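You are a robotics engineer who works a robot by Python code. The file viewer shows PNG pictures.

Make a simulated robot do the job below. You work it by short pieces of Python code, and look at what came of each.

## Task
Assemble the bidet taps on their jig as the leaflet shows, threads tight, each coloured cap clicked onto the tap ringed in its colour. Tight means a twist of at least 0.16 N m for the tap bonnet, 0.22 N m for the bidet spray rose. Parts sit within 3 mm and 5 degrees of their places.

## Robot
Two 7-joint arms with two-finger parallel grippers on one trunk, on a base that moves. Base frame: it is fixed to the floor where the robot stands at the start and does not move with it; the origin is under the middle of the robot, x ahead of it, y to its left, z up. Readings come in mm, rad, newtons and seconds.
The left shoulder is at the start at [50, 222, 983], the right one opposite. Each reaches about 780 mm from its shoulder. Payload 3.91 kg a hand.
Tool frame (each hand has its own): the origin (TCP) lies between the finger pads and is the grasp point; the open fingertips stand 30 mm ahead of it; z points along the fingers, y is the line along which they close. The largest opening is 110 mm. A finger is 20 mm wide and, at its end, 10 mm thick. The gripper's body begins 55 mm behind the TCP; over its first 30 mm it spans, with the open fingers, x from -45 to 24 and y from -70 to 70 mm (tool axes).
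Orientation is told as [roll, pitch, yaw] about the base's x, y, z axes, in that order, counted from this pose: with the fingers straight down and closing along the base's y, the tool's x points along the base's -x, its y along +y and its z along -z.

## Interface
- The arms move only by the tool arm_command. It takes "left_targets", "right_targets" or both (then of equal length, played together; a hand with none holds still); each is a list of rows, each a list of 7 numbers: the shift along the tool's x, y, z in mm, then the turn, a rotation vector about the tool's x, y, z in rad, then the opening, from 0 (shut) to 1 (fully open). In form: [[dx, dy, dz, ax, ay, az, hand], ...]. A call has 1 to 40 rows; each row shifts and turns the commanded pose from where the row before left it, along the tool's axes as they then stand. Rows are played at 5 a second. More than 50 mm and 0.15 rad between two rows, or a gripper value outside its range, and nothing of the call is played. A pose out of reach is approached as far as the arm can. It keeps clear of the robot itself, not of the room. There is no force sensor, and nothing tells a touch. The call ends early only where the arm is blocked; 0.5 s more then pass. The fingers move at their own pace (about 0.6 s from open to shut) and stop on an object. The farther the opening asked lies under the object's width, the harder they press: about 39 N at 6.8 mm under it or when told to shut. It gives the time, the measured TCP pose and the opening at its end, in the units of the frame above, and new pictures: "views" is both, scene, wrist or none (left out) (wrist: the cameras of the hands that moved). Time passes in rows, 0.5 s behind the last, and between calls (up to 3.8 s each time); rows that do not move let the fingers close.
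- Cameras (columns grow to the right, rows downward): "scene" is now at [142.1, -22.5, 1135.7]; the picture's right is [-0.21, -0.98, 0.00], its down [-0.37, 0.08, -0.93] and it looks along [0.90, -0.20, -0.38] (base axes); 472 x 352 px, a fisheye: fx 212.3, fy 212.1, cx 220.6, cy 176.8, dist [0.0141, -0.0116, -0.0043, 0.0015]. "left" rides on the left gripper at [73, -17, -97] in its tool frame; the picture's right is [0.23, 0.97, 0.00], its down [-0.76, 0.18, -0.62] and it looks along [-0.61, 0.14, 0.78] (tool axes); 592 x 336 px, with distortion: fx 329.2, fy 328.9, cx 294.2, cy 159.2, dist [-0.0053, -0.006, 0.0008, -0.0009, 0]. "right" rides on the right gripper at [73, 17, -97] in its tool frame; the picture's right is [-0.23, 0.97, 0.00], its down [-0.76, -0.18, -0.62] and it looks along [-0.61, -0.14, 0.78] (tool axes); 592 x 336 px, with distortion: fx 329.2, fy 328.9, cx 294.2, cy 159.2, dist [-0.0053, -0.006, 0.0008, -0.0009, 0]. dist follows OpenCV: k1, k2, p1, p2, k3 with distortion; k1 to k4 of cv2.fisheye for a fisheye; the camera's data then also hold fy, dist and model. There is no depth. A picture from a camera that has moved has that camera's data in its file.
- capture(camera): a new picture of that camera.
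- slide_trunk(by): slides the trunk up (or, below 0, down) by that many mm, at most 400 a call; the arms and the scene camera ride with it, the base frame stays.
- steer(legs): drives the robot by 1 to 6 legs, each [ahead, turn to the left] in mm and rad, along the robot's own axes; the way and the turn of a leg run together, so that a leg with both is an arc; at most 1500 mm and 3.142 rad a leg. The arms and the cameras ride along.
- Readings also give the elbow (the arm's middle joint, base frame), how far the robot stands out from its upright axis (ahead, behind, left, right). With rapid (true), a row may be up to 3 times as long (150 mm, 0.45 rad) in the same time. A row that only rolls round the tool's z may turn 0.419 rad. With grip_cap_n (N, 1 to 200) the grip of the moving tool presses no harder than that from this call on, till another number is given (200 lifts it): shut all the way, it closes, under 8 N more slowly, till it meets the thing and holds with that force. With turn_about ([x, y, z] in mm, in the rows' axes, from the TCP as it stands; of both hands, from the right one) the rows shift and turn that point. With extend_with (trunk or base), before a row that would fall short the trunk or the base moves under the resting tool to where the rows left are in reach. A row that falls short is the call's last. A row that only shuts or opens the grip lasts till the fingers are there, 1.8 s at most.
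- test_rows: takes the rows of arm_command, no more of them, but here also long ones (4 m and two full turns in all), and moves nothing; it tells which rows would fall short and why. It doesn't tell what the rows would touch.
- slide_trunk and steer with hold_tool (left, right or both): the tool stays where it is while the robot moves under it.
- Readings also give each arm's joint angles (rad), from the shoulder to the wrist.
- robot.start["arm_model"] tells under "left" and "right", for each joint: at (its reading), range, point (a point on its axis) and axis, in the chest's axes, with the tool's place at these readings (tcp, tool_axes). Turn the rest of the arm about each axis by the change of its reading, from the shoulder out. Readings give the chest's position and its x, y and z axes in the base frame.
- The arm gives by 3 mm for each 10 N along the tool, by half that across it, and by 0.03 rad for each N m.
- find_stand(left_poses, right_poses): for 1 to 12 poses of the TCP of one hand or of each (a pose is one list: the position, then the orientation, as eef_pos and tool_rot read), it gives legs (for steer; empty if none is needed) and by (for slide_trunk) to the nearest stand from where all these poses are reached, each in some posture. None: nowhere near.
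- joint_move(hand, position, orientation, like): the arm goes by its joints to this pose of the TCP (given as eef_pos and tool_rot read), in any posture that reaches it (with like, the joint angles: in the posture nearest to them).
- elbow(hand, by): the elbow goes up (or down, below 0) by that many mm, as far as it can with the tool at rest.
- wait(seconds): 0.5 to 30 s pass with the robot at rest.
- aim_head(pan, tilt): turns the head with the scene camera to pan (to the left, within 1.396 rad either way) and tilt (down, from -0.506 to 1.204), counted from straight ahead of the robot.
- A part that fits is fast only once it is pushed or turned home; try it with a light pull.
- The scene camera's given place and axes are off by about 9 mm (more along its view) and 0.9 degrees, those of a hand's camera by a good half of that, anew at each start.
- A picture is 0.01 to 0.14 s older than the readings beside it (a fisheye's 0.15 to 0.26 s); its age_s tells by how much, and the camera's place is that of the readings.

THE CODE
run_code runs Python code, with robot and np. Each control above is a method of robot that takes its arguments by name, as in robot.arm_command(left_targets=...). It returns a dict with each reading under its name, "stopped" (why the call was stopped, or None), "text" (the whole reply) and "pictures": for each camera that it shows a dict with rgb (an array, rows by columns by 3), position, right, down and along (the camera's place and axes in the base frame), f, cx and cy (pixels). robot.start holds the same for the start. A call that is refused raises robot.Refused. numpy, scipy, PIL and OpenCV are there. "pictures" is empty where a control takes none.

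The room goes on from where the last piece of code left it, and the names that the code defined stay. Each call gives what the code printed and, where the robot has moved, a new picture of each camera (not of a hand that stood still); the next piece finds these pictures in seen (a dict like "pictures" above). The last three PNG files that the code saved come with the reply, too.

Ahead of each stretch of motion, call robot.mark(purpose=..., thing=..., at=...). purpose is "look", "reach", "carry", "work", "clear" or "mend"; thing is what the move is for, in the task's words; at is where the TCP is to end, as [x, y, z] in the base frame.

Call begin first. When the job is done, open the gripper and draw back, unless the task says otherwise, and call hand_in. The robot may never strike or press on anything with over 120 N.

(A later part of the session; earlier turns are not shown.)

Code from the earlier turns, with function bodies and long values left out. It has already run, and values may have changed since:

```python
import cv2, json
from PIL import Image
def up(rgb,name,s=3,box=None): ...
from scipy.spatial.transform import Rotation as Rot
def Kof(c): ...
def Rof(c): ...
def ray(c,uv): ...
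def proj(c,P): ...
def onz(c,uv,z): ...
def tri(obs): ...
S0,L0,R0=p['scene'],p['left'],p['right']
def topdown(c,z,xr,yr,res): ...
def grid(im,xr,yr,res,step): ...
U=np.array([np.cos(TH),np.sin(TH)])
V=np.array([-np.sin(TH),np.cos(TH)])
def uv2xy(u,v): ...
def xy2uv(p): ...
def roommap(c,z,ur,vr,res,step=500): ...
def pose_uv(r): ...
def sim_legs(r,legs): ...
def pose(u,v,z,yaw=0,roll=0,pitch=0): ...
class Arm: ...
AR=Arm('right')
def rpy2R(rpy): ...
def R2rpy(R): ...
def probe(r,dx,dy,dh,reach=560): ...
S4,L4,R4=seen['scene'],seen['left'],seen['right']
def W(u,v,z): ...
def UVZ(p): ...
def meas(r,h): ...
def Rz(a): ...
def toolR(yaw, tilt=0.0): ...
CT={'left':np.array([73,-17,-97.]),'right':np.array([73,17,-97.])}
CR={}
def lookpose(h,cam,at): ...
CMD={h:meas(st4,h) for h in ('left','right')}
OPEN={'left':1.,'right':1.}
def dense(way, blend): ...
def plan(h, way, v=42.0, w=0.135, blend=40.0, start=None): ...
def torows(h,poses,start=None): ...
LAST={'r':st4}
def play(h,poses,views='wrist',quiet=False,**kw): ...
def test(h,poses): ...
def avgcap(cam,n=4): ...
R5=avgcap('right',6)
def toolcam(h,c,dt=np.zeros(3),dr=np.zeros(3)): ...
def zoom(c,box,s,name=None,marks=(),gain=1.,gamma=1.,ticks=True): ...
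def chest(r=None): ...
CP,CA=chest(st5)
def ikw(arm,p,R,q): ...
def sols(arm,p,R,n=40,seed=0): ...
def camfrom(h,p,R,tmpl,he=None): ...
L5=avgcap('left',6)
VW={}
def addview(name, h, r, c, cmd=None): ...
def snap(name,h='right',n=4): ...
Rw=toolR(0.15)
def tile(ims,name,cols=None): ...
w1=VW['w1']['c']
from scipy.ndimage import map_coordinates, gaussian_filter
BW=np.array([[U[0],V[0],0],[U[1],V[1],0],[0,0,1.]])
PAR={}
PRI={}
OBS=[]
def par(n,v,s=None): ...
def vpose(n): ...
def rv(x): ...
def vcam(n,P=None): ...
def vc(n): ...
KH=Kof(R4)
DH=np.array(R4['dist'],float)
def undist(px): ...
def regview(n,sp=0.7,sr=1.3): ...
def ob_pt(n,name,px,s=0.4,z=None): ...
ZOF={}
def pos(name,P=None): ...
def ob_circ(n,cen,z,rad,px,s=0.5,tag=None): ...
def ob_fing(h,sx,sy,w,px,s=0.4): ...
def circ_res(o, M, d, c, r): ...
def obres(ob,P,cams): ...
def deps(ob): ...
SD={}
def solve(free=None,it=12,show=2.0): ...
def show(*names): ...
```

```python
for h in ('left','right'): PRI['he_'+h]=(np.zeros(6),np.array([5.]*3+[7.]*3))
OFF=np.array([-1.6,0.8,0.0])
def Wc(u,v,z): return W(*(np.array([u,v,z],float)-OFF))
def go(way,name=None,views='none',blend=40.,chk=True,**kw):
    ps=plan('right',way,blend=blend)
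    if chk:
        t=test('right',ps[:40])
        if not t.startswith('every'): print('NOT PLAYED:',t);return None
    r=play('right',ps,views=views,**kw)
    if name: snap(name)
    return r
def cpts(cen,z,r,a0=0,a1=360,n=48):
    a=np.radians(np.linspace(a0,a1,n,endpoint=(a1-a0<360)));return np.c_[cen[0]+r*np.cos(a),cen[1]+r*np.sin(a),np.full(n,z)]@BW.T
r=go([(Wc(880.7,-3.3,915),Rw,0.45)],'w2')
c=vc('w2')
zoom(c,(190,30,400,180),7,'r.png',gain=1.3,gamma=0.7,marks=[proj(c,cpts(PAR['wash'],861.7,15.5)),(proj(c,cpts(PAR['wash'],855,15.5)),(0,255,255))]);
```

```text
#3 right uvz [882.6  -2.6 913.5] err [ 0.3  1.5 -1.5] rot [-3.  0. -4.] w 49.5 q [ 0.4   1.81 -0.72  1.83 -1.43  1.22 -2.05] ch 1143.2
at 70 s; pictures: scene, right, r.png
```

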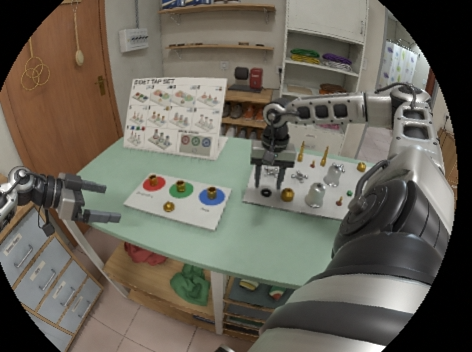

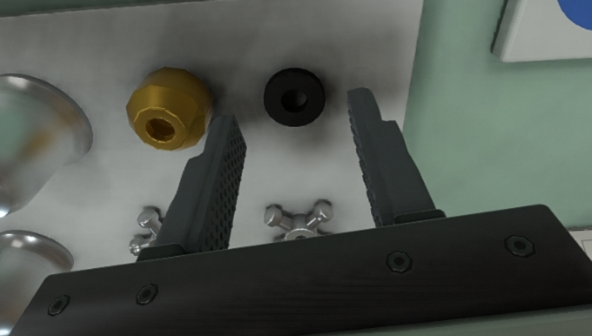

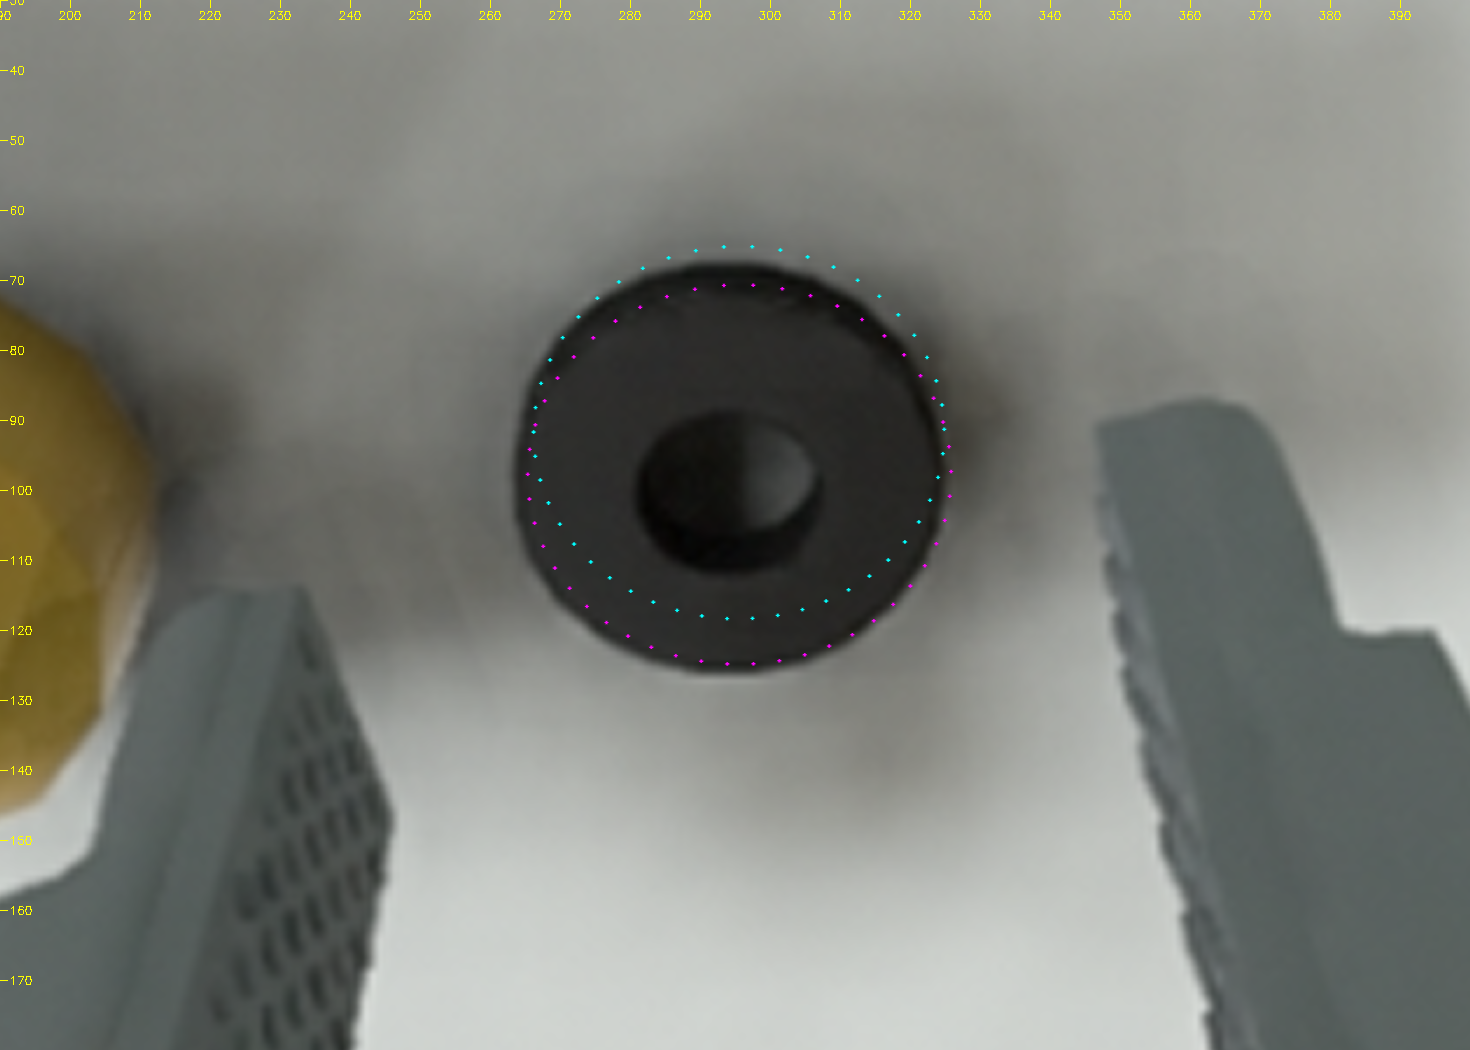

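```python
def edges(c,P3,win=3.,minc=6.,pol=None,mask=None,gam=1.0):
    img=np.asarray(c['rgb'],np.float32);img=255*(img/255)**gam;img=gaussian_filter(img,(0.5,0.5,0))
    uv=proj(c,P3);t=np.gradient(uv,axis=0);t/=np.linalg.norm(t,axis=1)[:,None];nn=np.c_[t[:,1],-t[:,0]]
    ss=np.arange(-win-0.5,win+0.51,0.25);out=[]
    for q,n_ in zip(uv,nn):
        if not(win+1<q[0]<591-win-1 and win+1<q[1]<335-win-1): continue
        if mask is not None and not mask(q): continue
        xy=q+ss[:,None]*n_;pr=np.array([map_coordinates(img[...,k],[xy[:,1],xy[:,0]],order=1) for k in range(3)]).T
        g=pr[4:]-pr[:-4];g=np.linalg.norm(g,axis=1) if pol is None else np.abs(g@np.array(pol,float));s=ss[2:-2]
        i=int(np.argmax(g))
        if i==0 or i==len(g)-1 or g[i]<minc: continue
        m=(np.abs(s-s[i])<=1.0);wg=np.maximum(g[m]-0.5*g[i],0);out.append(q+n_*(wg@s[m]/wg.sum()))
    return np.array(out)
def facing(n,cen):
    o,_=vcam(n);d=BW.T@o-np.r_[cen[:2],0];return np.degrees(np.arctan2(d[1],d[0]))
def circ_ob(n,cen,z,rad,arc='all',win=3.,half=80,s=0.35,rng=None,npts=60,**kw):
    global OBS
    tag=(n,cen,z,rad,arc,rng);OBS[:]=[o for o in OBS if o.get('tag')!=tag]
    f=facing(n,PAR[cen]);a0,a1={'all':(0,360),'near':(f-half,f+half),'far':(f+180-half,f+180+half)}[arc]
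    if rng: a0,a1=f+rng[0],f+rng[1]
    e=edges(vc(n),cpts(PAR[cen],PAR[z][-1],PAR[rad][0],a0,a1,max(8,int(npts*(a1-a0)/360))),win,**kw)
    if len(e)>=4: ob_circ(n,cen,z,rad,e,s,tag)
    return e
par('rw',16);par('rwh',6.8);par('zjig',860);par('rdisc',37.5)
for k in 'RGB': par('tap'+k,PAR['tap'+k+'t'][:2])
ob_fing('right',1,-1,49.5,(233,113.5));ob_fing('right',-1,-1,49.5,(246.3,146.5));ob_fing('right',1,1,49.5,(346.2,90.5))
ob_pt('w2','bonC',(160.3,129.3),0.8)
nf=lambda q: not (q[0]>395 and q[0]<500 and q[1]>110 and q[0]<440+(q[1]-110)*0.75 and q[0]>395+(q[1]-150)*0.5)
for win in (4,2.5):
    E={}
    for n in ('w1','w2','L4'):
        E[n]=[circ_ob(n,'wash','wash','rw','far',win),circ_ob(n,'wash','zmat','rw','near',win,half=70)]
    E['w2'].append(circ_ob('w2','wash','wash','rwh','all',2.5,minc=2,gam=0.6))
    E['R5']=[circ_ob('R5','tap'+k,'zjig','rdisc','all',win) for k in 'RGB']
    E['L5']=[circ_ob('L5','tap'+k,'zjig','rdisc','near',win,half=140) for k in 'RGB']
    E['L4']+=[circ_ob('L4','tapR','zjig','rdisc','near',win,half=150)]
    E['w2'].append(circ_ob('w2','tapB','zjig','rdisc','all',win))
    solve()
show('he_left','he_right','fw','fy','fz','zmat','wash','rw','rwh','zjig','rdisc','tapR','tapG','tapB','tapRt','tapGt','tapBt','e_w1','e_w2','e_L5','zbon','zsp')
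tile([zoom(vc('w2'),(240,50,350,140),5,marks=E['w2']),zoom(vc('R5'),(190,0,340,120),4,marks=E['R5']),zoom(vc('L5'),(180,20,440,110),3.2,marks=E['L5']),zoom(vc('L4'),(260,130,592,210),2.5,marks=E['L4'])],'a.png',2)
```

```text
res c L5 tapR rdisc 1.72 [-0.1 -0.1]
  res c L5 tapG rdisc 1.01 [-0.3 -0.1]
he_left [-6.75  6.54  8.61 -5.56 -5.44 -4.75] +- [0.37 0.32 0.54 1.78 1.52 1.27]
he_right [ 4.65  1.18 -1.7  -0.33  2.41 -3.31] +- [0.38 0.21 0.51 1.62 1.19 1.07]
fw [9.51] +- [0.08]
fy [0.69] +- [0.14]
fz [29.97] +- [0.29]
zmat [857.54] +- [0.89]
wash [880.75  -3.12 862.48] +- [0.53 0.35 0.91]
rw [15.81] +- [0.1]
rwh [6.68] +- [0.08]
zjig [863.68] +- [0.65]
rdisc [36.74] +- [0.1]
tapR [ 943.24 -337.35] +- [0.62 0.6 ]
tapG [ 943.41 -242.37] +- [0.57 0.54]
tapB [ 943.3 -147.5] +- [0.48 0.49]
tapRt [ 943.86 -337.46  889.07] +- [0.76 0.68 0.75]
tapGt [ 943.65 -242.45  888.72] +- [0.82 0.67 0.84]
tapBt [ 943.97 -147.52  889.65] +- [0.75 0.65 0.9 ]
e_w1 [ 0.03 -0.16 -0.63 -0.39  0.    0.46] +- [0.42 0.38 0.51 1.18 1.23 1.18]
e_w2 [ 0.09 -0.75  0.18 -0.15  0.08 -0.41] +- [0.41 0.36 0.49 1.27 1.29 1.25]
e_L5 [ 0.36  0.26 -0.01  0.65 -0.23 -0.23] +- [0.55 0.61 0.55 1.18 1.17 1.1 ]
zbon [885.16] +- [0.84]
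zsp [938.88] +- [1.19]
at 70 s; pictures: a.png
```

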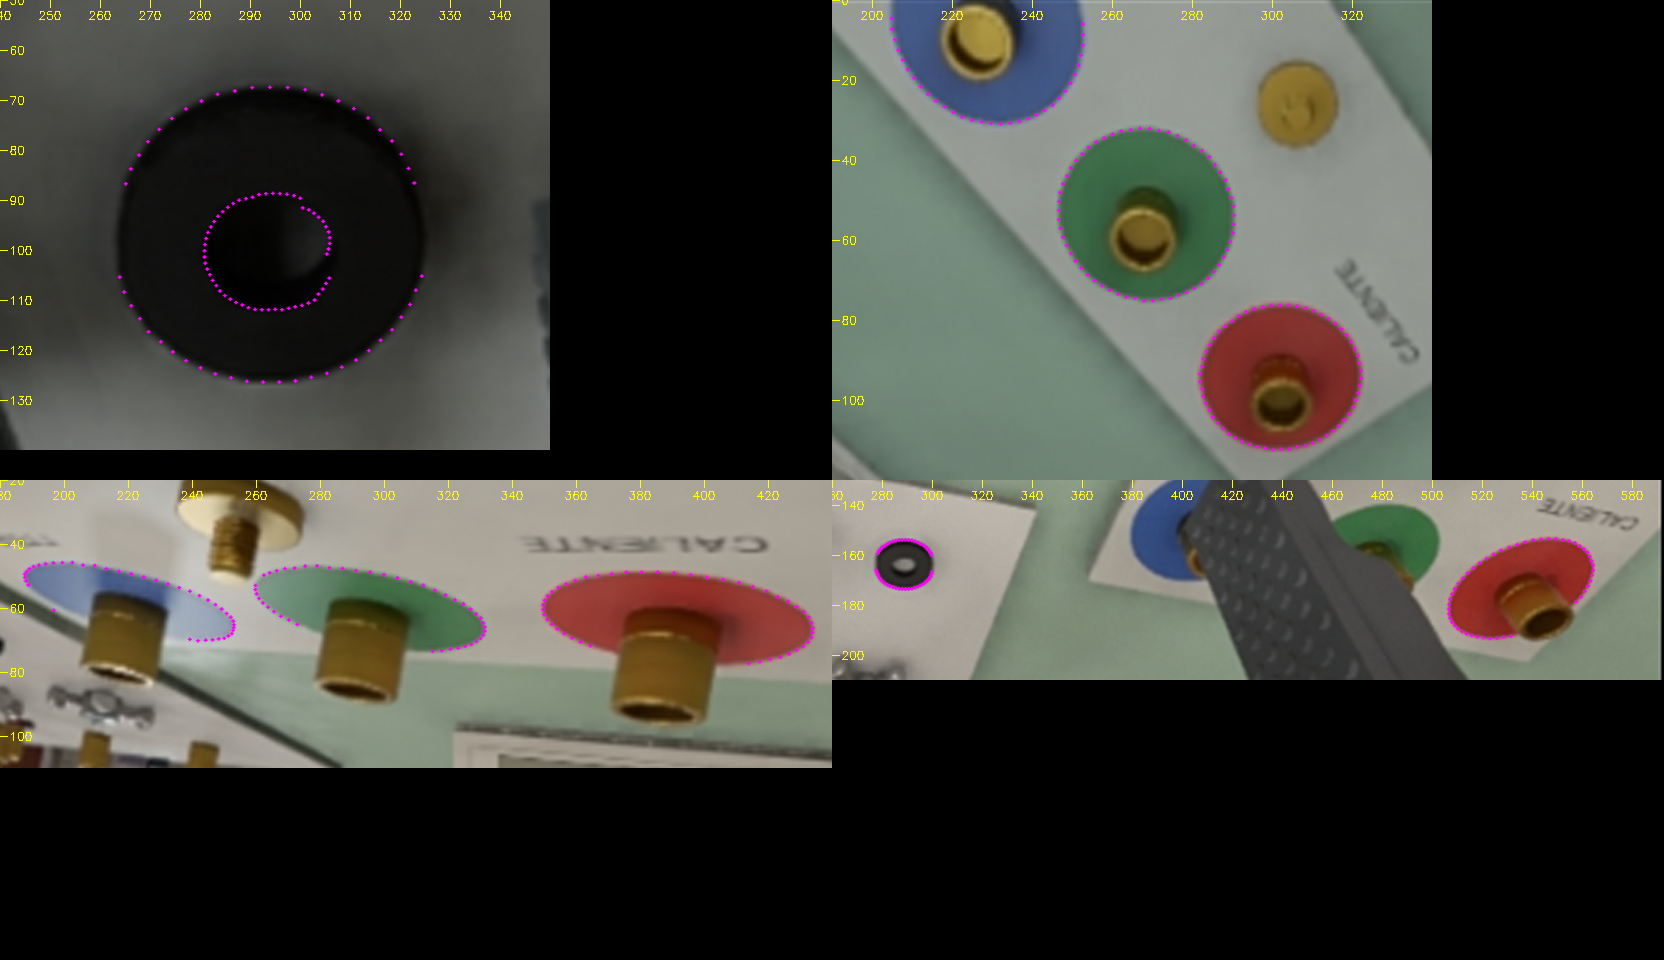

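```python
def adj(n):
    v=VW[n];vcam(n);p,R=v['pp'];e=PAR.get('e_'+n,np.zeros(6));return p+e[:3],R@rv(e[3:]/1000)
def offs(n):
    p,R=adj(n);return UVZ(p-VW[n]['cmd'][0]),1000*BW.T@Rot.from_matrix(R@VW[n]['cmd'][1].T).as_rotvec()
print(offs('w1'),offs('w2'))
OFF=offs('w2')[0]
robot.mark(purpose='reach',thing='rubber washer',at=W(880.75,-3.1,888.8).tolist())
ps=plan('right',[(Wc(880.75,-3.1,888.8),Rw,0.4,20)])
ps+=[(ps[-1][0],Rw,0.0)]
r=play('right',ps,views='none',grip_cap_n=20);snap('w3')
c=vc('w3');zoom(c,(190,50,400,200),7,'r.png',gain=1.3,gamma=0.7,marks=[proj(c,cpts(PAR['wash'],PAR['wash'][2],15.8))]);
```

```text
(array([-1.082,  1.48 ,  0.252]), array([-2.252,  0.906,  3.452])) (array([ 0.351,  1.204, -0.267]), array([-2.096, -0.352,  3.382]))
#4 right uvz [877.9  -3.7 890.5] err [-2.5  0.6  1.4] rot [-1. -2. -4.] w 31.0 q [ 0.37  1.76 -0.74  1.8  -1.48  1.18 -2.04] ch 1143.2
at 72 s; pictures: scene, right, r.png
```

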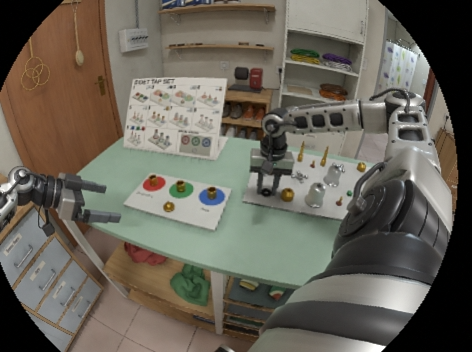

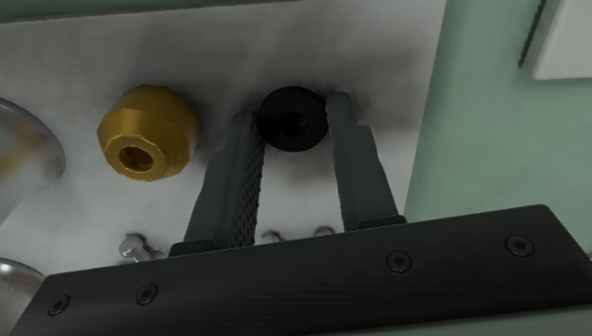

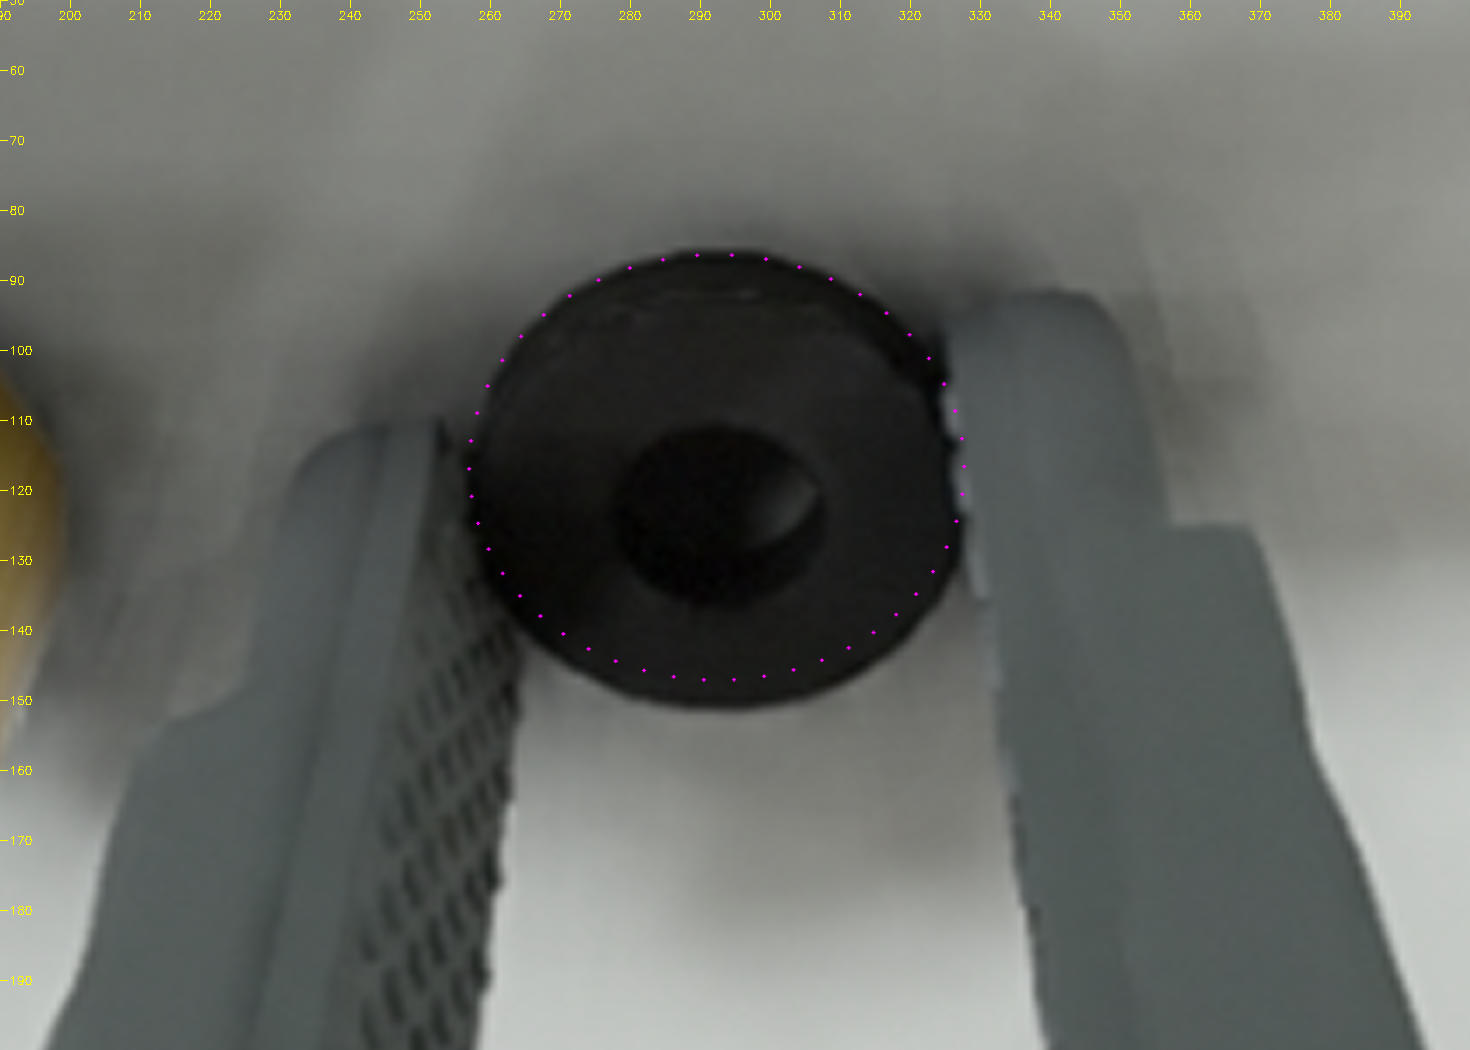

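```python
PC=W(900,-100,900);par('E',np.zeros(6),[2]*3+[4]*3)
def vtool(n,P=None):
    P=P or PAR;v=VW[n];e=P.get('e_'+n,np.zeros(6))
    if v['cmd'] is not None:
        E=P[v.get('E','E')];Q=rv(E[3:]/1000);p=PC+Q@(v['cmd'][0]-PC)+E[:3];R=Q@v['cmd'][1]
    else:
        if 'pp' not in v: v['pp']=vpose(n)
        p,R=v['pp']
    return p+e[:3],R@rv(e[3:]/1000)
def vcam(n,P=None):
    P=P or PAR;h=VW[n]['h'];p,R=vtool(n,P);he=P['he_'+h]
    return p+R@(CT[h]+he[:3]),R@CR[h]@rv(he[3:]/1000)
adj=vtool
_deps=deps
def deps(ob):
    d=_deps(ob)
    if ob['k'] in('pt','c') and VW[ob['v']]['cmd'] is not None: d=d+[VW[ob['v']].get('E','E')]
    return d
def regview(n,sp=0.5,sr=0.9):
    if 'e_'+n in PAR: return
    v=VW[n]
    if v['cmd'] is None: par('e_'+n,np.zeros(6),[1.0]*3+[1.3]*3);return
    par('e_'+n,np.zeros(6),[sp]*3+[sr]*3)
    def f(P,n=n):
        p,R=vtool(n,P);v=VW[n];return np.r_[p-v['p'],1000*cv2.Rodrigues(R.T@v['R'])[0].ravel()/1.2]
    OBS.append(dict(k='g',f=f,deps=['e_'+n,v.get('E','E')],s=1.2,v=n))
for n in list(VW):
    if 'e_'+n in PAR: del PAR['e_'+n];regview(n)
def solve(free=None,it=12,show=2.0):
    names=[n for n in PAR if free is None or n in free];ix={};k=0
    for n in names: ix[n]=k;k+=len(PAR[n])
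    obs=[o for o in OBS if any(d in ix for d in deps(o))]
    for _ in range(it):
        Hh=np.eye(k)*1e-6;g=np.zeros(k);cams={}
        for ob in obs:
            r0=obres(ob,PAR,cams)/ob['s'];J=[];I=[]
            for n in dict.fromkeys(deps(ob)):
                if n not in ix: continue
                for j in range(len(PAR[n])):
                    PAR[n][j]+=1e-3;r1=obres(ob,PAR,{} if (n[:2] in('he','e_') or n[0]=='E') else cams)/ob['s'];PAR[n][j]-=1e-3;J.append((r1-r0)*1e3);I.append(ix[n]+j)
            J=np.array(J).T;wt=1/(1+(r0*ob['s']/(0.8 if ob['k']=='c' else 3*ob['s']))**2)**(0.5 if _<3 else 1)
            Hh[np.ix_(I,I)]+=J.T@(J*wt[:,None]);g[I]+=J.T@(r0*wt)
        for n,(m,s) in PRI.items():
            if n in ix: I=np.arange(ix[n],ix[n]+len(m));Hh[I,I]+=1/s**2;g[I]+=(PAR[n]-m)/s**2
        dx=-np.linalg.solve(Hh,g)
        for n in names: PAR[n]+=dx[ix[n]:ix[n]+len(PAR[n])]
        if np.abs(dx).max()<0.01 and _>=3: break
    C=np.sqrt(np.diag(np.linalg.inv(Hh)))
    for n in names: SD[n]=C[ix[n]:ix[n]+len(PAR[n])]
    cams={}
    for ob in obs:
        e=obres(ob,PAR,cams);m=np.sqrt(np.mean(e**2)) if ob['k']!='c' else 1.5*np.median(np.abs(e))
        if m>(show*ob['s'] if ob['k']!='c' else 0.3*show): print('  res',ob['k'],ob.get('v'),ob.get('name',ob.get('cen')),ob.get('rad',''),round(m,2),e[:3].round(1))
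solve()
OBS[:]=[o for o in OBS if not(o['k']=='pt' and o['v']=='w2')]
par('rbh',6.3)
for win in (4,2.5):
    E=[circ_ob('w3','wash','wash','rw','far',win,half=60),circ_ob('w3','wash','zmat','rw','near',win,half=55),circ_ob('w3','tapB','zjig','rdisc','all',win)]
    EE={n:circ_ob(n,'bonC','zbon','rbh','all',win*.7,s=0.6) for n in ('w1','w2','w3')}
    solve()
show('he_right','E','fy','zmat','wash','rw','zjig','tapB','e_w1','e_w2','e_w3','zbon','rbh','bonC')
for n in ('w1','w2','w3'):
    v=VW[n];t,Q=AR.fk(v['q']);t=CA@t+CP;p=vtool(n)[0];print(n,UVZ(p),'read',UVZ(v['p']-p),'cam',UVZ(v['p2']-p),'fk',UVZ(t-p))
def around(n,cen,z,hw,s,marks=(),**kw):
    c=vc(n);q=proj(c,W(cen[0],cen[1],z));return zoom(c,(q[0]-hw,q[1]-hw,q[0]+hw,q[1]+hw),s,marks=marks,**kw)
tile([around(n,PAR['bonC'],880,55,5,[EE[n]],gain=1.5) for n in EE],'a.png')
```

```text
he_right [ 4.73  1.26 -1.65 -0.99  2.03 -3.67] +- [0.39 0.23 0.54 1.68 1.34 1.13]
E [-0.13  0.93 -0.23 -1.79  1.12  3.75] +- [0.56 0.52 0.61 0.92 0.95 0.93]
fy [0.69] +- [0.14]
zmat [858.34] +- [0.91]
wash [880.91  -3.49 863.38] +- [0.58 0.43 0.89]
rw [15.72] +- [0.09]
zjig [864.06] +- [0.77]
tapB [ 943.13 -147.28] +- [0.57 0.57]
e_w1 [-0.52  0.22  0.24 -0.03 -0.25  0.1 ] +- [0.33 0.32 0.39 0.79 0.79 0.79]
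e_w2 [ 0.71 -0.15 -0.1  -0.46  0.2   0.03] +- [0.31 0.3  0.34 0.8  0.8  0.79]
e_w3 [-0.19 -0.01 -0.15  0.44 -0.14 -0.31] +- [0.31 0.31 0.35 0.8  0.81 0.79]
zbon [885.1] +- [0.82]
rbh [6.42] +- [0.07]
bonC [882.24  58.69] +- [0.54 0.47]
w1 [ 880.707    1.05  1009.816] read [-0.809  0.17   0.084] cam [1.877 1.315 2.88 ] fk [ 1.933 -1.388  0.185]
w2 [882.257  -3.213 914.48 ] read [ 0.354  0.579 -0.98 ] cam [-0.425  1.785  2.021] fk [ 1.029 -1.567  0.635]
w3 [879.442  -3.627 888.499] read [-1.523 -0.098  2.001] cam [0.432 0.915 1.594] fk [ 1.129 -0.979  0.067]
at 72 s; pictures: a.png
```

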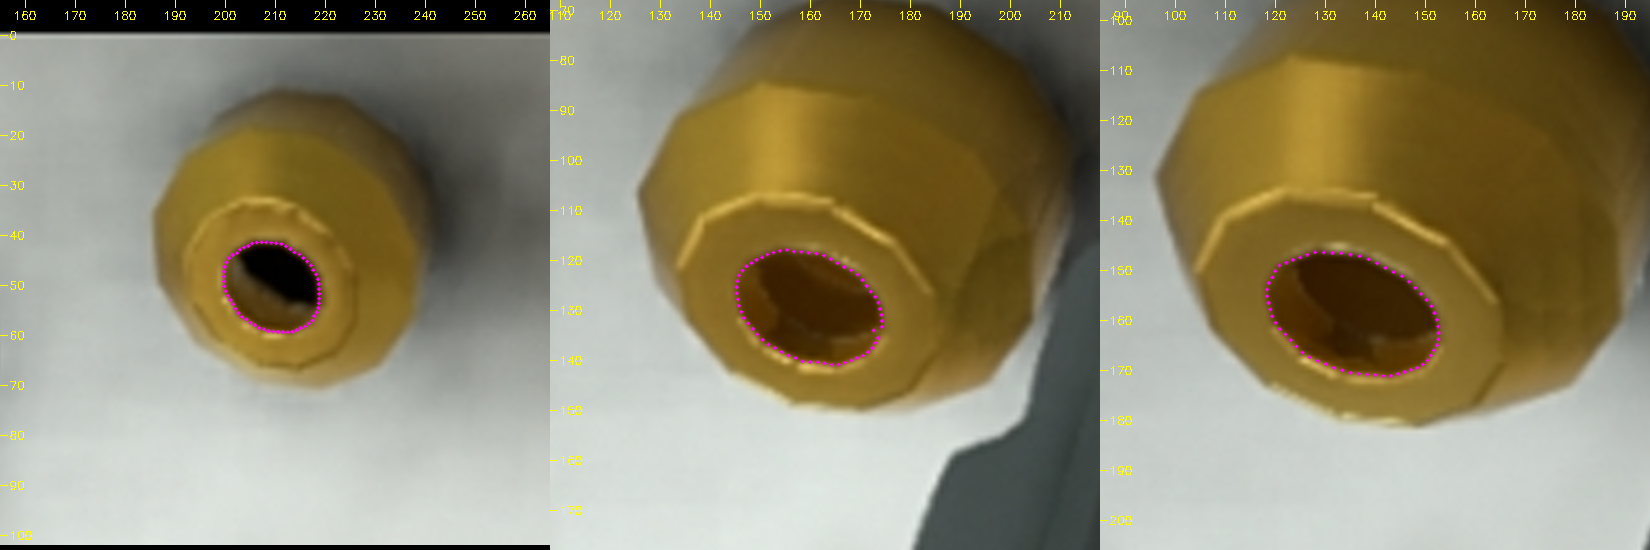

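```python
ob_pt('L5','studT',(251.5,50.3),.6,885);ob_pt('R5','studT',(306.3,28.5),.6);ob_pt('L4','studT',(516.3,121),.8)
solve(['studT']);show('studT')
par('stud',PAR['studT'][:2]);par('rfl',16.5);par('zfl',869.5)
for win in (4,2.5):
    E={}
    for n in ('L5','R5','L4'): E[n]=[circ_ob(n,'stud','zjig','rfl','near',win*.7,half=70),circ_ob(n,'stud','zfl','rfl','far',win*.7,rng=(100,150)),circ_ob(n,'stud','zfl','rfl','far',win*.7,rng=(210,260))]
    solve(['stud','rfl','zfl'])
show('stud','rfl','zfl')
def tocmd(p,R):
    E=PAR['E'];Q=rv(E[3:]/1000);return PC+Q.T@(p-E[:3]-PC),Q.T@R
def inhand(n,P):
    p,R=vtool(n);return R.T@(BW@np.array(P,float)-p)
def place(g,P,R,o,v=None):
    # pose that puts the tool-frame point g at uvz P
    p,Q=tocmd(BW@np.array(P,float)-R@g,R);return (p,Q,o) if v is None else (p,Q,o,v)
Z3=np.zeros(3)
gw=inhand('w3',[*PAR['wash'][:2],PAR['zmat'][0]]);print('washer underside in hand',gw)
su,sv=PAR['stud'];zt=PAR['studT'][2];R1=toolR(1.0)
robot.mark(purpose='carry',thing='rubber washer',at=W(su,sv,PAR['zfl'][0]+30).tolist())
r=go([place(gw,[880.9,-3.5,925],Rw,0),place(gw,[su,sv,935],R1,0),place(gw,[su,sv,zt+7],R1,0,20)],'w4',blend=35)
snap('w4L','left');VW['w4L']['cmd']=None
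def lz(n,P,hw=(60,45),s=8,marks=(),**kw):
    # upright crop of the left camera
    c=vc(n);q=proj(c,BW@np.array(P,float));return zoom(c,(q[0]-hw[0],q[1]-hw[1],q[0]+hw[0],q[1]+hw[1]),s,marks=marks,**kw)
c=vc('w4');zoom(c,(190,30,400,180),7,'r.png',gain=1.3,gamma=0.7,marks=[proj(c,cpts([su,sv],PAR['zjig'][0],PAR['rfl'][0]))]);
Image.fromarray(lz('w4L',[su,sv,zt],gain=1.3)).save('l.png')
```

```text
studT [1020.64 -241.64  883.09] +- [0.55 0.48 0.48]
  res c L5 stud rfl 0.78 [-0.8 -0.7 -0.7]
  res c L5 stud rfl 0.87 [-0.9 -0.8 -0.8]
stud [1020.91 -242.53] +- [0.09 0.09]
rfl [15.84] +- [0.08]
zfl [869.76] +- [0.12]
washer underside in hand [ 1.505  0.047 30.161]
#5 right uvz [1019.6 -243.9  920.5] err [-0.4  1.2  0.2] rot [-1. -4. -2.] w 31.0 q [ 1.16  0.88 -1.1   1.63 -1.82  1.72 -2.33] ch 1144.1
at 75 s; pictures: scene, right, r.png, l.png
```

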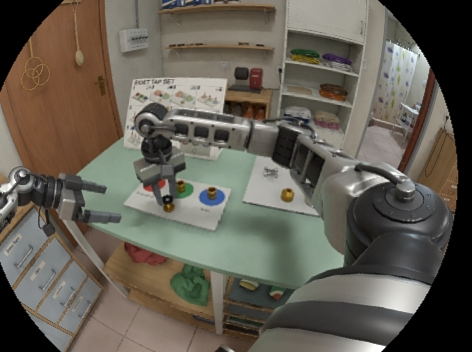

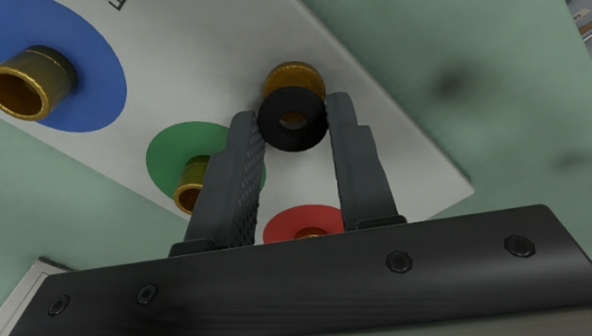

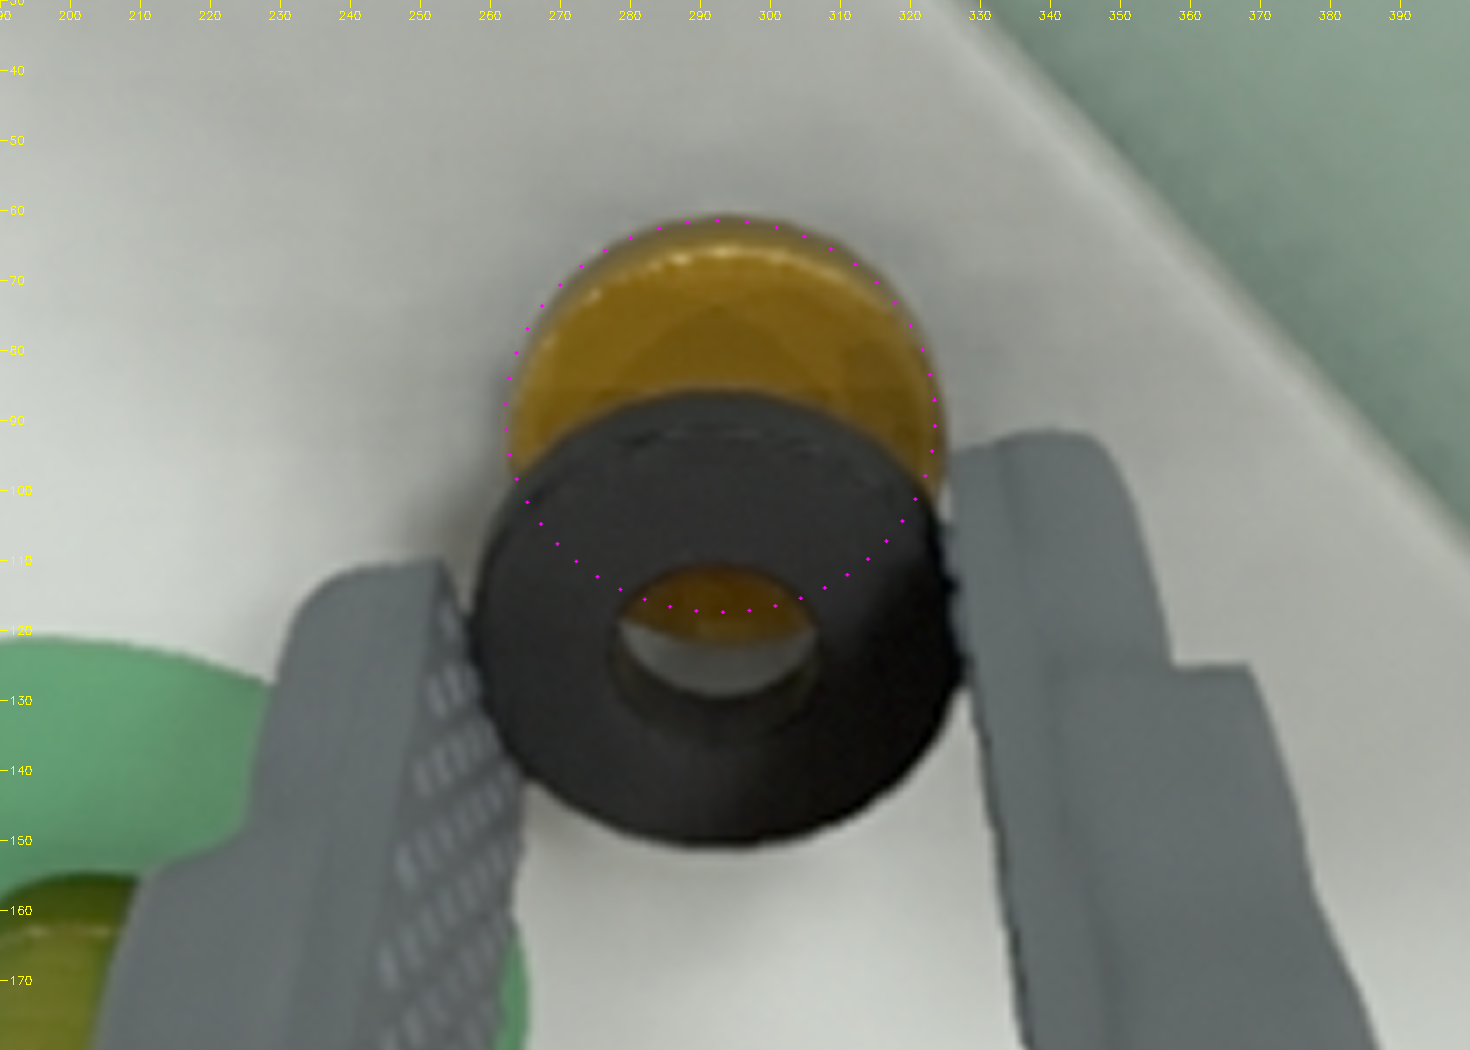

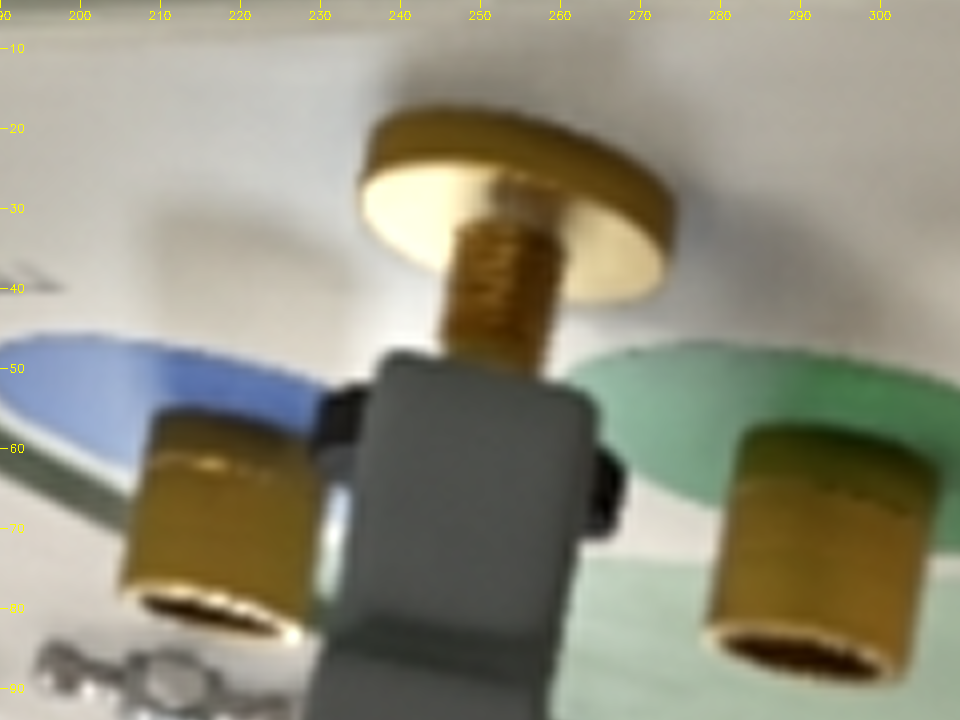

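```python
def lsnap(name,n=4):
    c=avgcap('left',n);VW[name]=dict(VW['L5']);VW[name]['c']=c;VW[name]['cmd']=None
    VW[name]['pp']=vtool('L5');par('e_'+name,np.zeros(6),[0.4]*3+[0.8]*3);return c
def side(n,P,hw=30,zr=None,res=0.1,gain=1.25,gamma=0.85,lines=()):
    c=vc(n);P=np.array(P,float);o=BW.T@c['position'];d=P[:2]-o[:2];d/=np.linalg.norm(d);rt=np.array([d[1],-d[0]])
    zr=zr or (P[2]-30,P[2]+40);a=np.arange(-hw,hw,res);z=np.arange(zr[1],zr[0],-res);A,Zz=np.meshgrid(a,z)
    X=np.c_[P[0]+A.ravel()*rt[0],P[1]+A.ravel()*rt[1],Zz.ravel()]@BW.T;uv=proj(c,X).astype(np.float32)
    src=np.clip(255*(np.clip(np.asarray(c['rgb'],np.float32)*gain,0,255)/255)**gamma,0,255).astype(np.uint8)
    im=cv2.remap(src,uv[:,0].reshape(A.shape),uv[:,1].reshape(A.shape),cv2.INTER_CUBIC)
    for zz in range(int(np.ceil(zr[0]/5))*5,int(zr[1]),5):
        y=int(round((zr[1]-zz)/res));cv2.line(im,(0,y),(10,y),(0,255,255),1);cv2.line(im,(int(hw/res)-3,y),(int(hw/res)+3,y),(0,255,255),1)
        if zz%10==0: cv2.putText(im,str(zz),(12,y+4),0,0.42,(0,255,255),1)
    for aa in range(-int(hw//5)*5,int(hw),5):
        x=int(round((aa+hw)/res));cv2.line(im,(x,0),(x,8),(0,255,255),1)
        if aa%10==0: cv2.putText(im,str(aa),(x-10,21),0,0.42,(0,255,255),1)
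    for aa in lines:
        x=int(round((aa+hw)/res));im[::6,x]=(255,0,255);im[1::6,x]=(255,0,255)
    return im
def lat(n,P):
    o=BW.T@vcam(n)[0];d=np.array(P[:2])-o[:2];d/=np.linalg.norm(d);return np.array([d[1],-d[0]])
def width_at(n,P,z0,z1,r,win=2.5,k=7):
    # silhouette edges of an upright round thing: (centre offset to the right, half width) in mm
    c=vc(n);rt=lat(n,P);o=BW.T@c['position'];d=np.array([-rt[1],rt[0]]);out=[]
    for s in (-1,1):
        X=np.array([[*(np.array(P[:2])+s*r*rt),z] for z in np.linspace(z0,z1,k)])@BW.T
        e=edges(c,X,win)
        if len(e)==0: out.append(np.nan);continue
        D=np.atleast_2d(ray(c,e))@BW;t=((np.array(P[:2])-o[:2])@d)/(D[:,:2]@d);Y=o+D*t[:,None];out.append(np.median((Y[:,:2]-P[:2])@rt))
    return round((out[0]+out[1])/2,2),round((out[1]-out[0])/2,2)
cL=VW['w4L']['c'];VW['w4L']=dict(VW['L5']);VW['w4L']['c']=cL;VW['w4L']['pp']=vtool('L5');par('e_w4L',np.zeros(6),[0.4]*3+[0.8]*3)
OBS[:]=[o for o in OBS if not(o['k']=='c' and o['v']=='L5' and o['z']=='zfl')]
for win in (3,2):
    E=[circ_ob('w4','stud','zjig','rfl','near',win,half=75),circ_ob('w4','tapB','zjig','rdisc','near',win,half=130,npts=90),circ_ob('w4','tapG','zjig','rdisc','near',win,rng=(-110,10),mask=lambda q:q[0]<215),circ_ob('w4','tapR','zjig','rdisc','near',win,half=50)]
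    solve()
show('he_right','he_left','E','zjig','stud','rfl','tapB','tapG','tapR','e_w4','zmat')
p_,R_=vtool('w4');gw=inhand('w3',[*PAR['wash'][:2],PAR['zmat'][0]]);wp=UVZ(p_+R_@gw);print('washer',wp,'offset',wp[:2]-PAR['stud'],'lateral',(wp[:2]-PAR['stud'])@lat('w4L',wp))
S=[*PAR['stud'],880]
print('stud',width_at('w4L',S,873,879,5.8),'flange',width_at('w4L',S,865,868.5,16),'washer',width_at('w4L',S,891.5,894,15.8))
zoom(vc('w4'),(0,0,400,260),3.5,'r.png',marks=E);Image.fromarray(side('w4L',S,res=0.07)).save('l.png')
```

```text
he_right [ 4.94  1.28 -1.81 -1.68  2.25 -3.76] +- [0.35 0.22 0.5  1.54 1.31 0.98]
he_left [-6.54  6.62  8.61 -6.65 -6.08 -4.74] +- [0.34 0.32 0.53 1.58 1.55 1.16]
E [-0.17  1.09  0.21 -2.42  1.39  3.3 ] +- [0.49 0.46 0.51 0.77 0.83 0.77]
zjig [863.72] +- [0.7]
stud [1020.83 -242.93] +- [0.52 0.5 ]
rfl [15.97] +- [0.1]
tapB [ 943.03 -147.84] +- [0.52 0.45]
tapG [ 943.   -242.66] +- [0.6  0.53]
tapR [ 942.86 -337.7 ] +- [0.61 0.59]
e_w4 [-0.08  0.11  0.41  0.09 -0.39  0.41] +- [0.36 0.38 0.4  0.78 0.79 0.77]
zmat [858.48] +- [0.86]
washer [1020.601 -242.41   890.933] offset [-0.229  0.524] lateral 0.2923054806706895
stud (np.float64(1.01), np.float64(5.47)) flange (np.float64(0.85), np.float64(15.77)) washer (np.float64(1.1), np.float64(15.56))
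at 75 s; pictures: r.png, l.png
```

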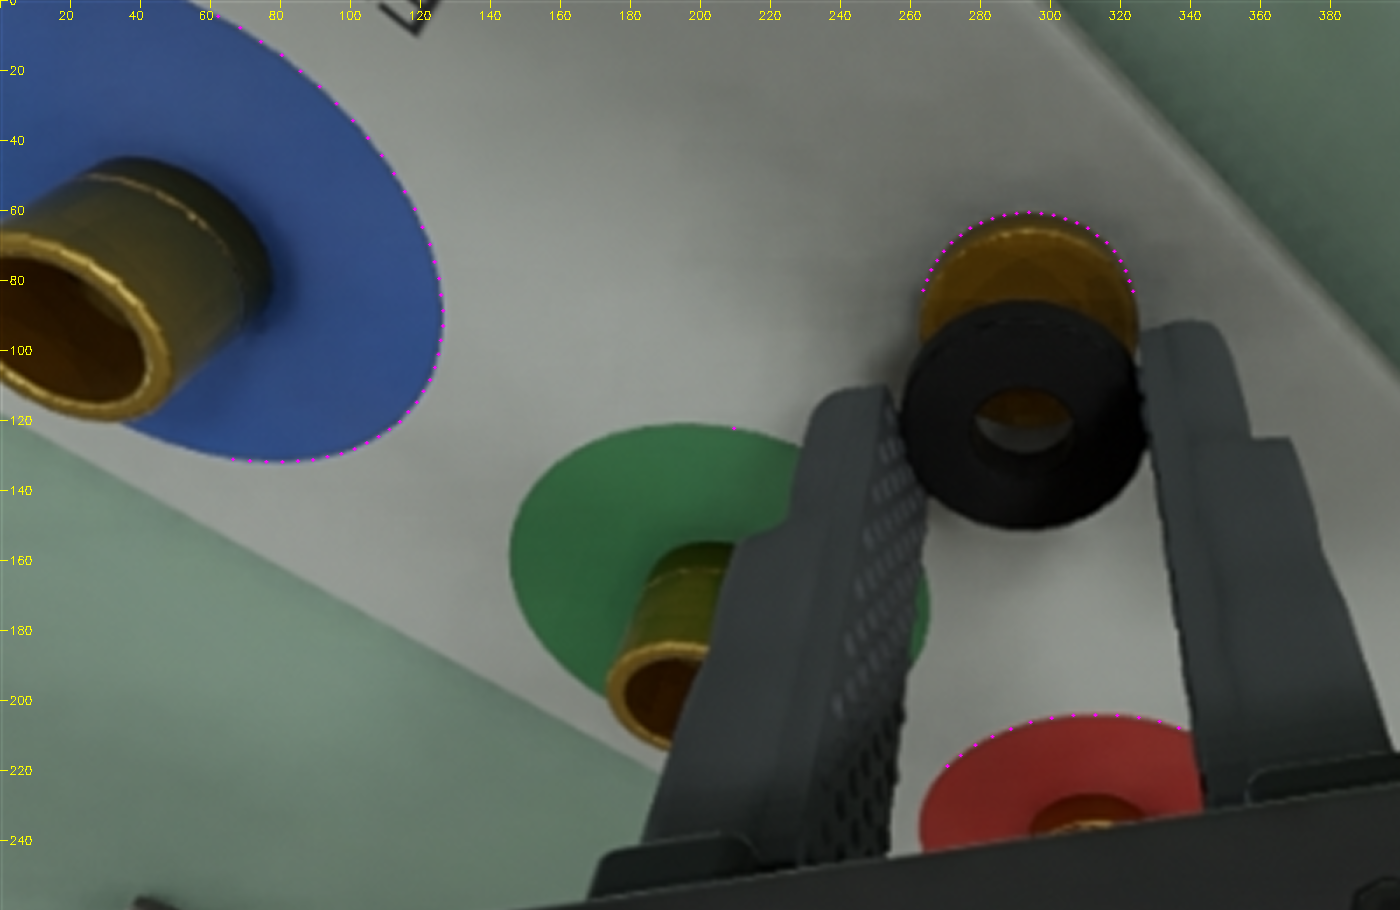

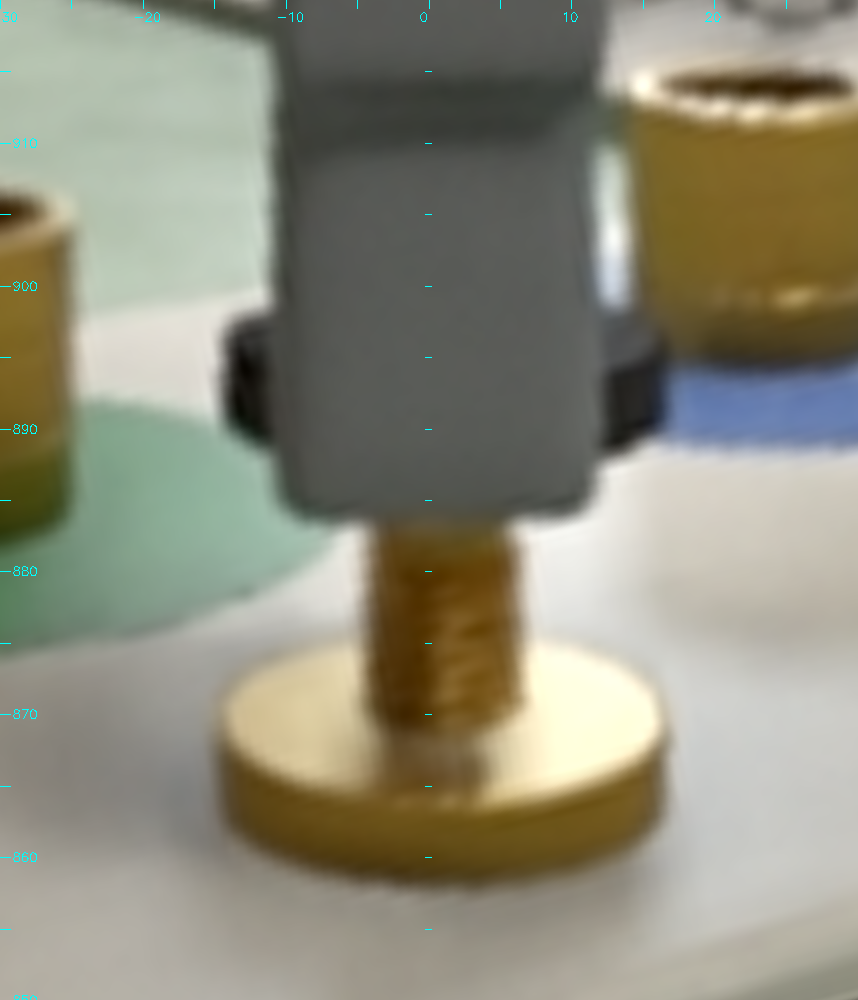

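```python
def shifted(d,o=None,v=None,R=None,base=None):
    p,Q=base or CMD['right'];w=(p+BW@np.array(d,float),Q if R is None else R,OPEN['right'] if o is None else o);return w if v is None else w+(v,)
def fkoff(r=None):
    r=r or LAST['r'];cp,ca=chest(r);t,Q=AR.fk(np.array(r['right_joint angles']));return UVZ(CA@t+cp-CMD['right'][0]).round(2)
print('fk before',fkoff())
robot.mark(purpose='carry',thing='rubber washer',at=W(su,sv,899.3).tolist())
r=go([shifted([0.15,-0.35,869.0-wp[2]],v=8)],'w5');print('fk after',fkoff())
lsnap('w5L');Image.fromarray(side('w5L',S,res=0.07)).save('l.png')
zoom(vc('w5'),(190,50,400,200),6,'r.png',gain=1.3,gamma=0.7);
```

```text
fk before [-0.47  0.74  0.53]
#6 right uvz [1019.2 -244.9  900.5] err [-0.9  0.5  2.2] rot [-3. -1.  1.] w 31.0 q [ 1.13  0.88 -1.12  1.61 -1.84  1.68 -2.34] ch 1144.2
fk after [-0.43  0.54  1.1 ]
at 76 s; pictures: scene, right, l.png, r.png
```

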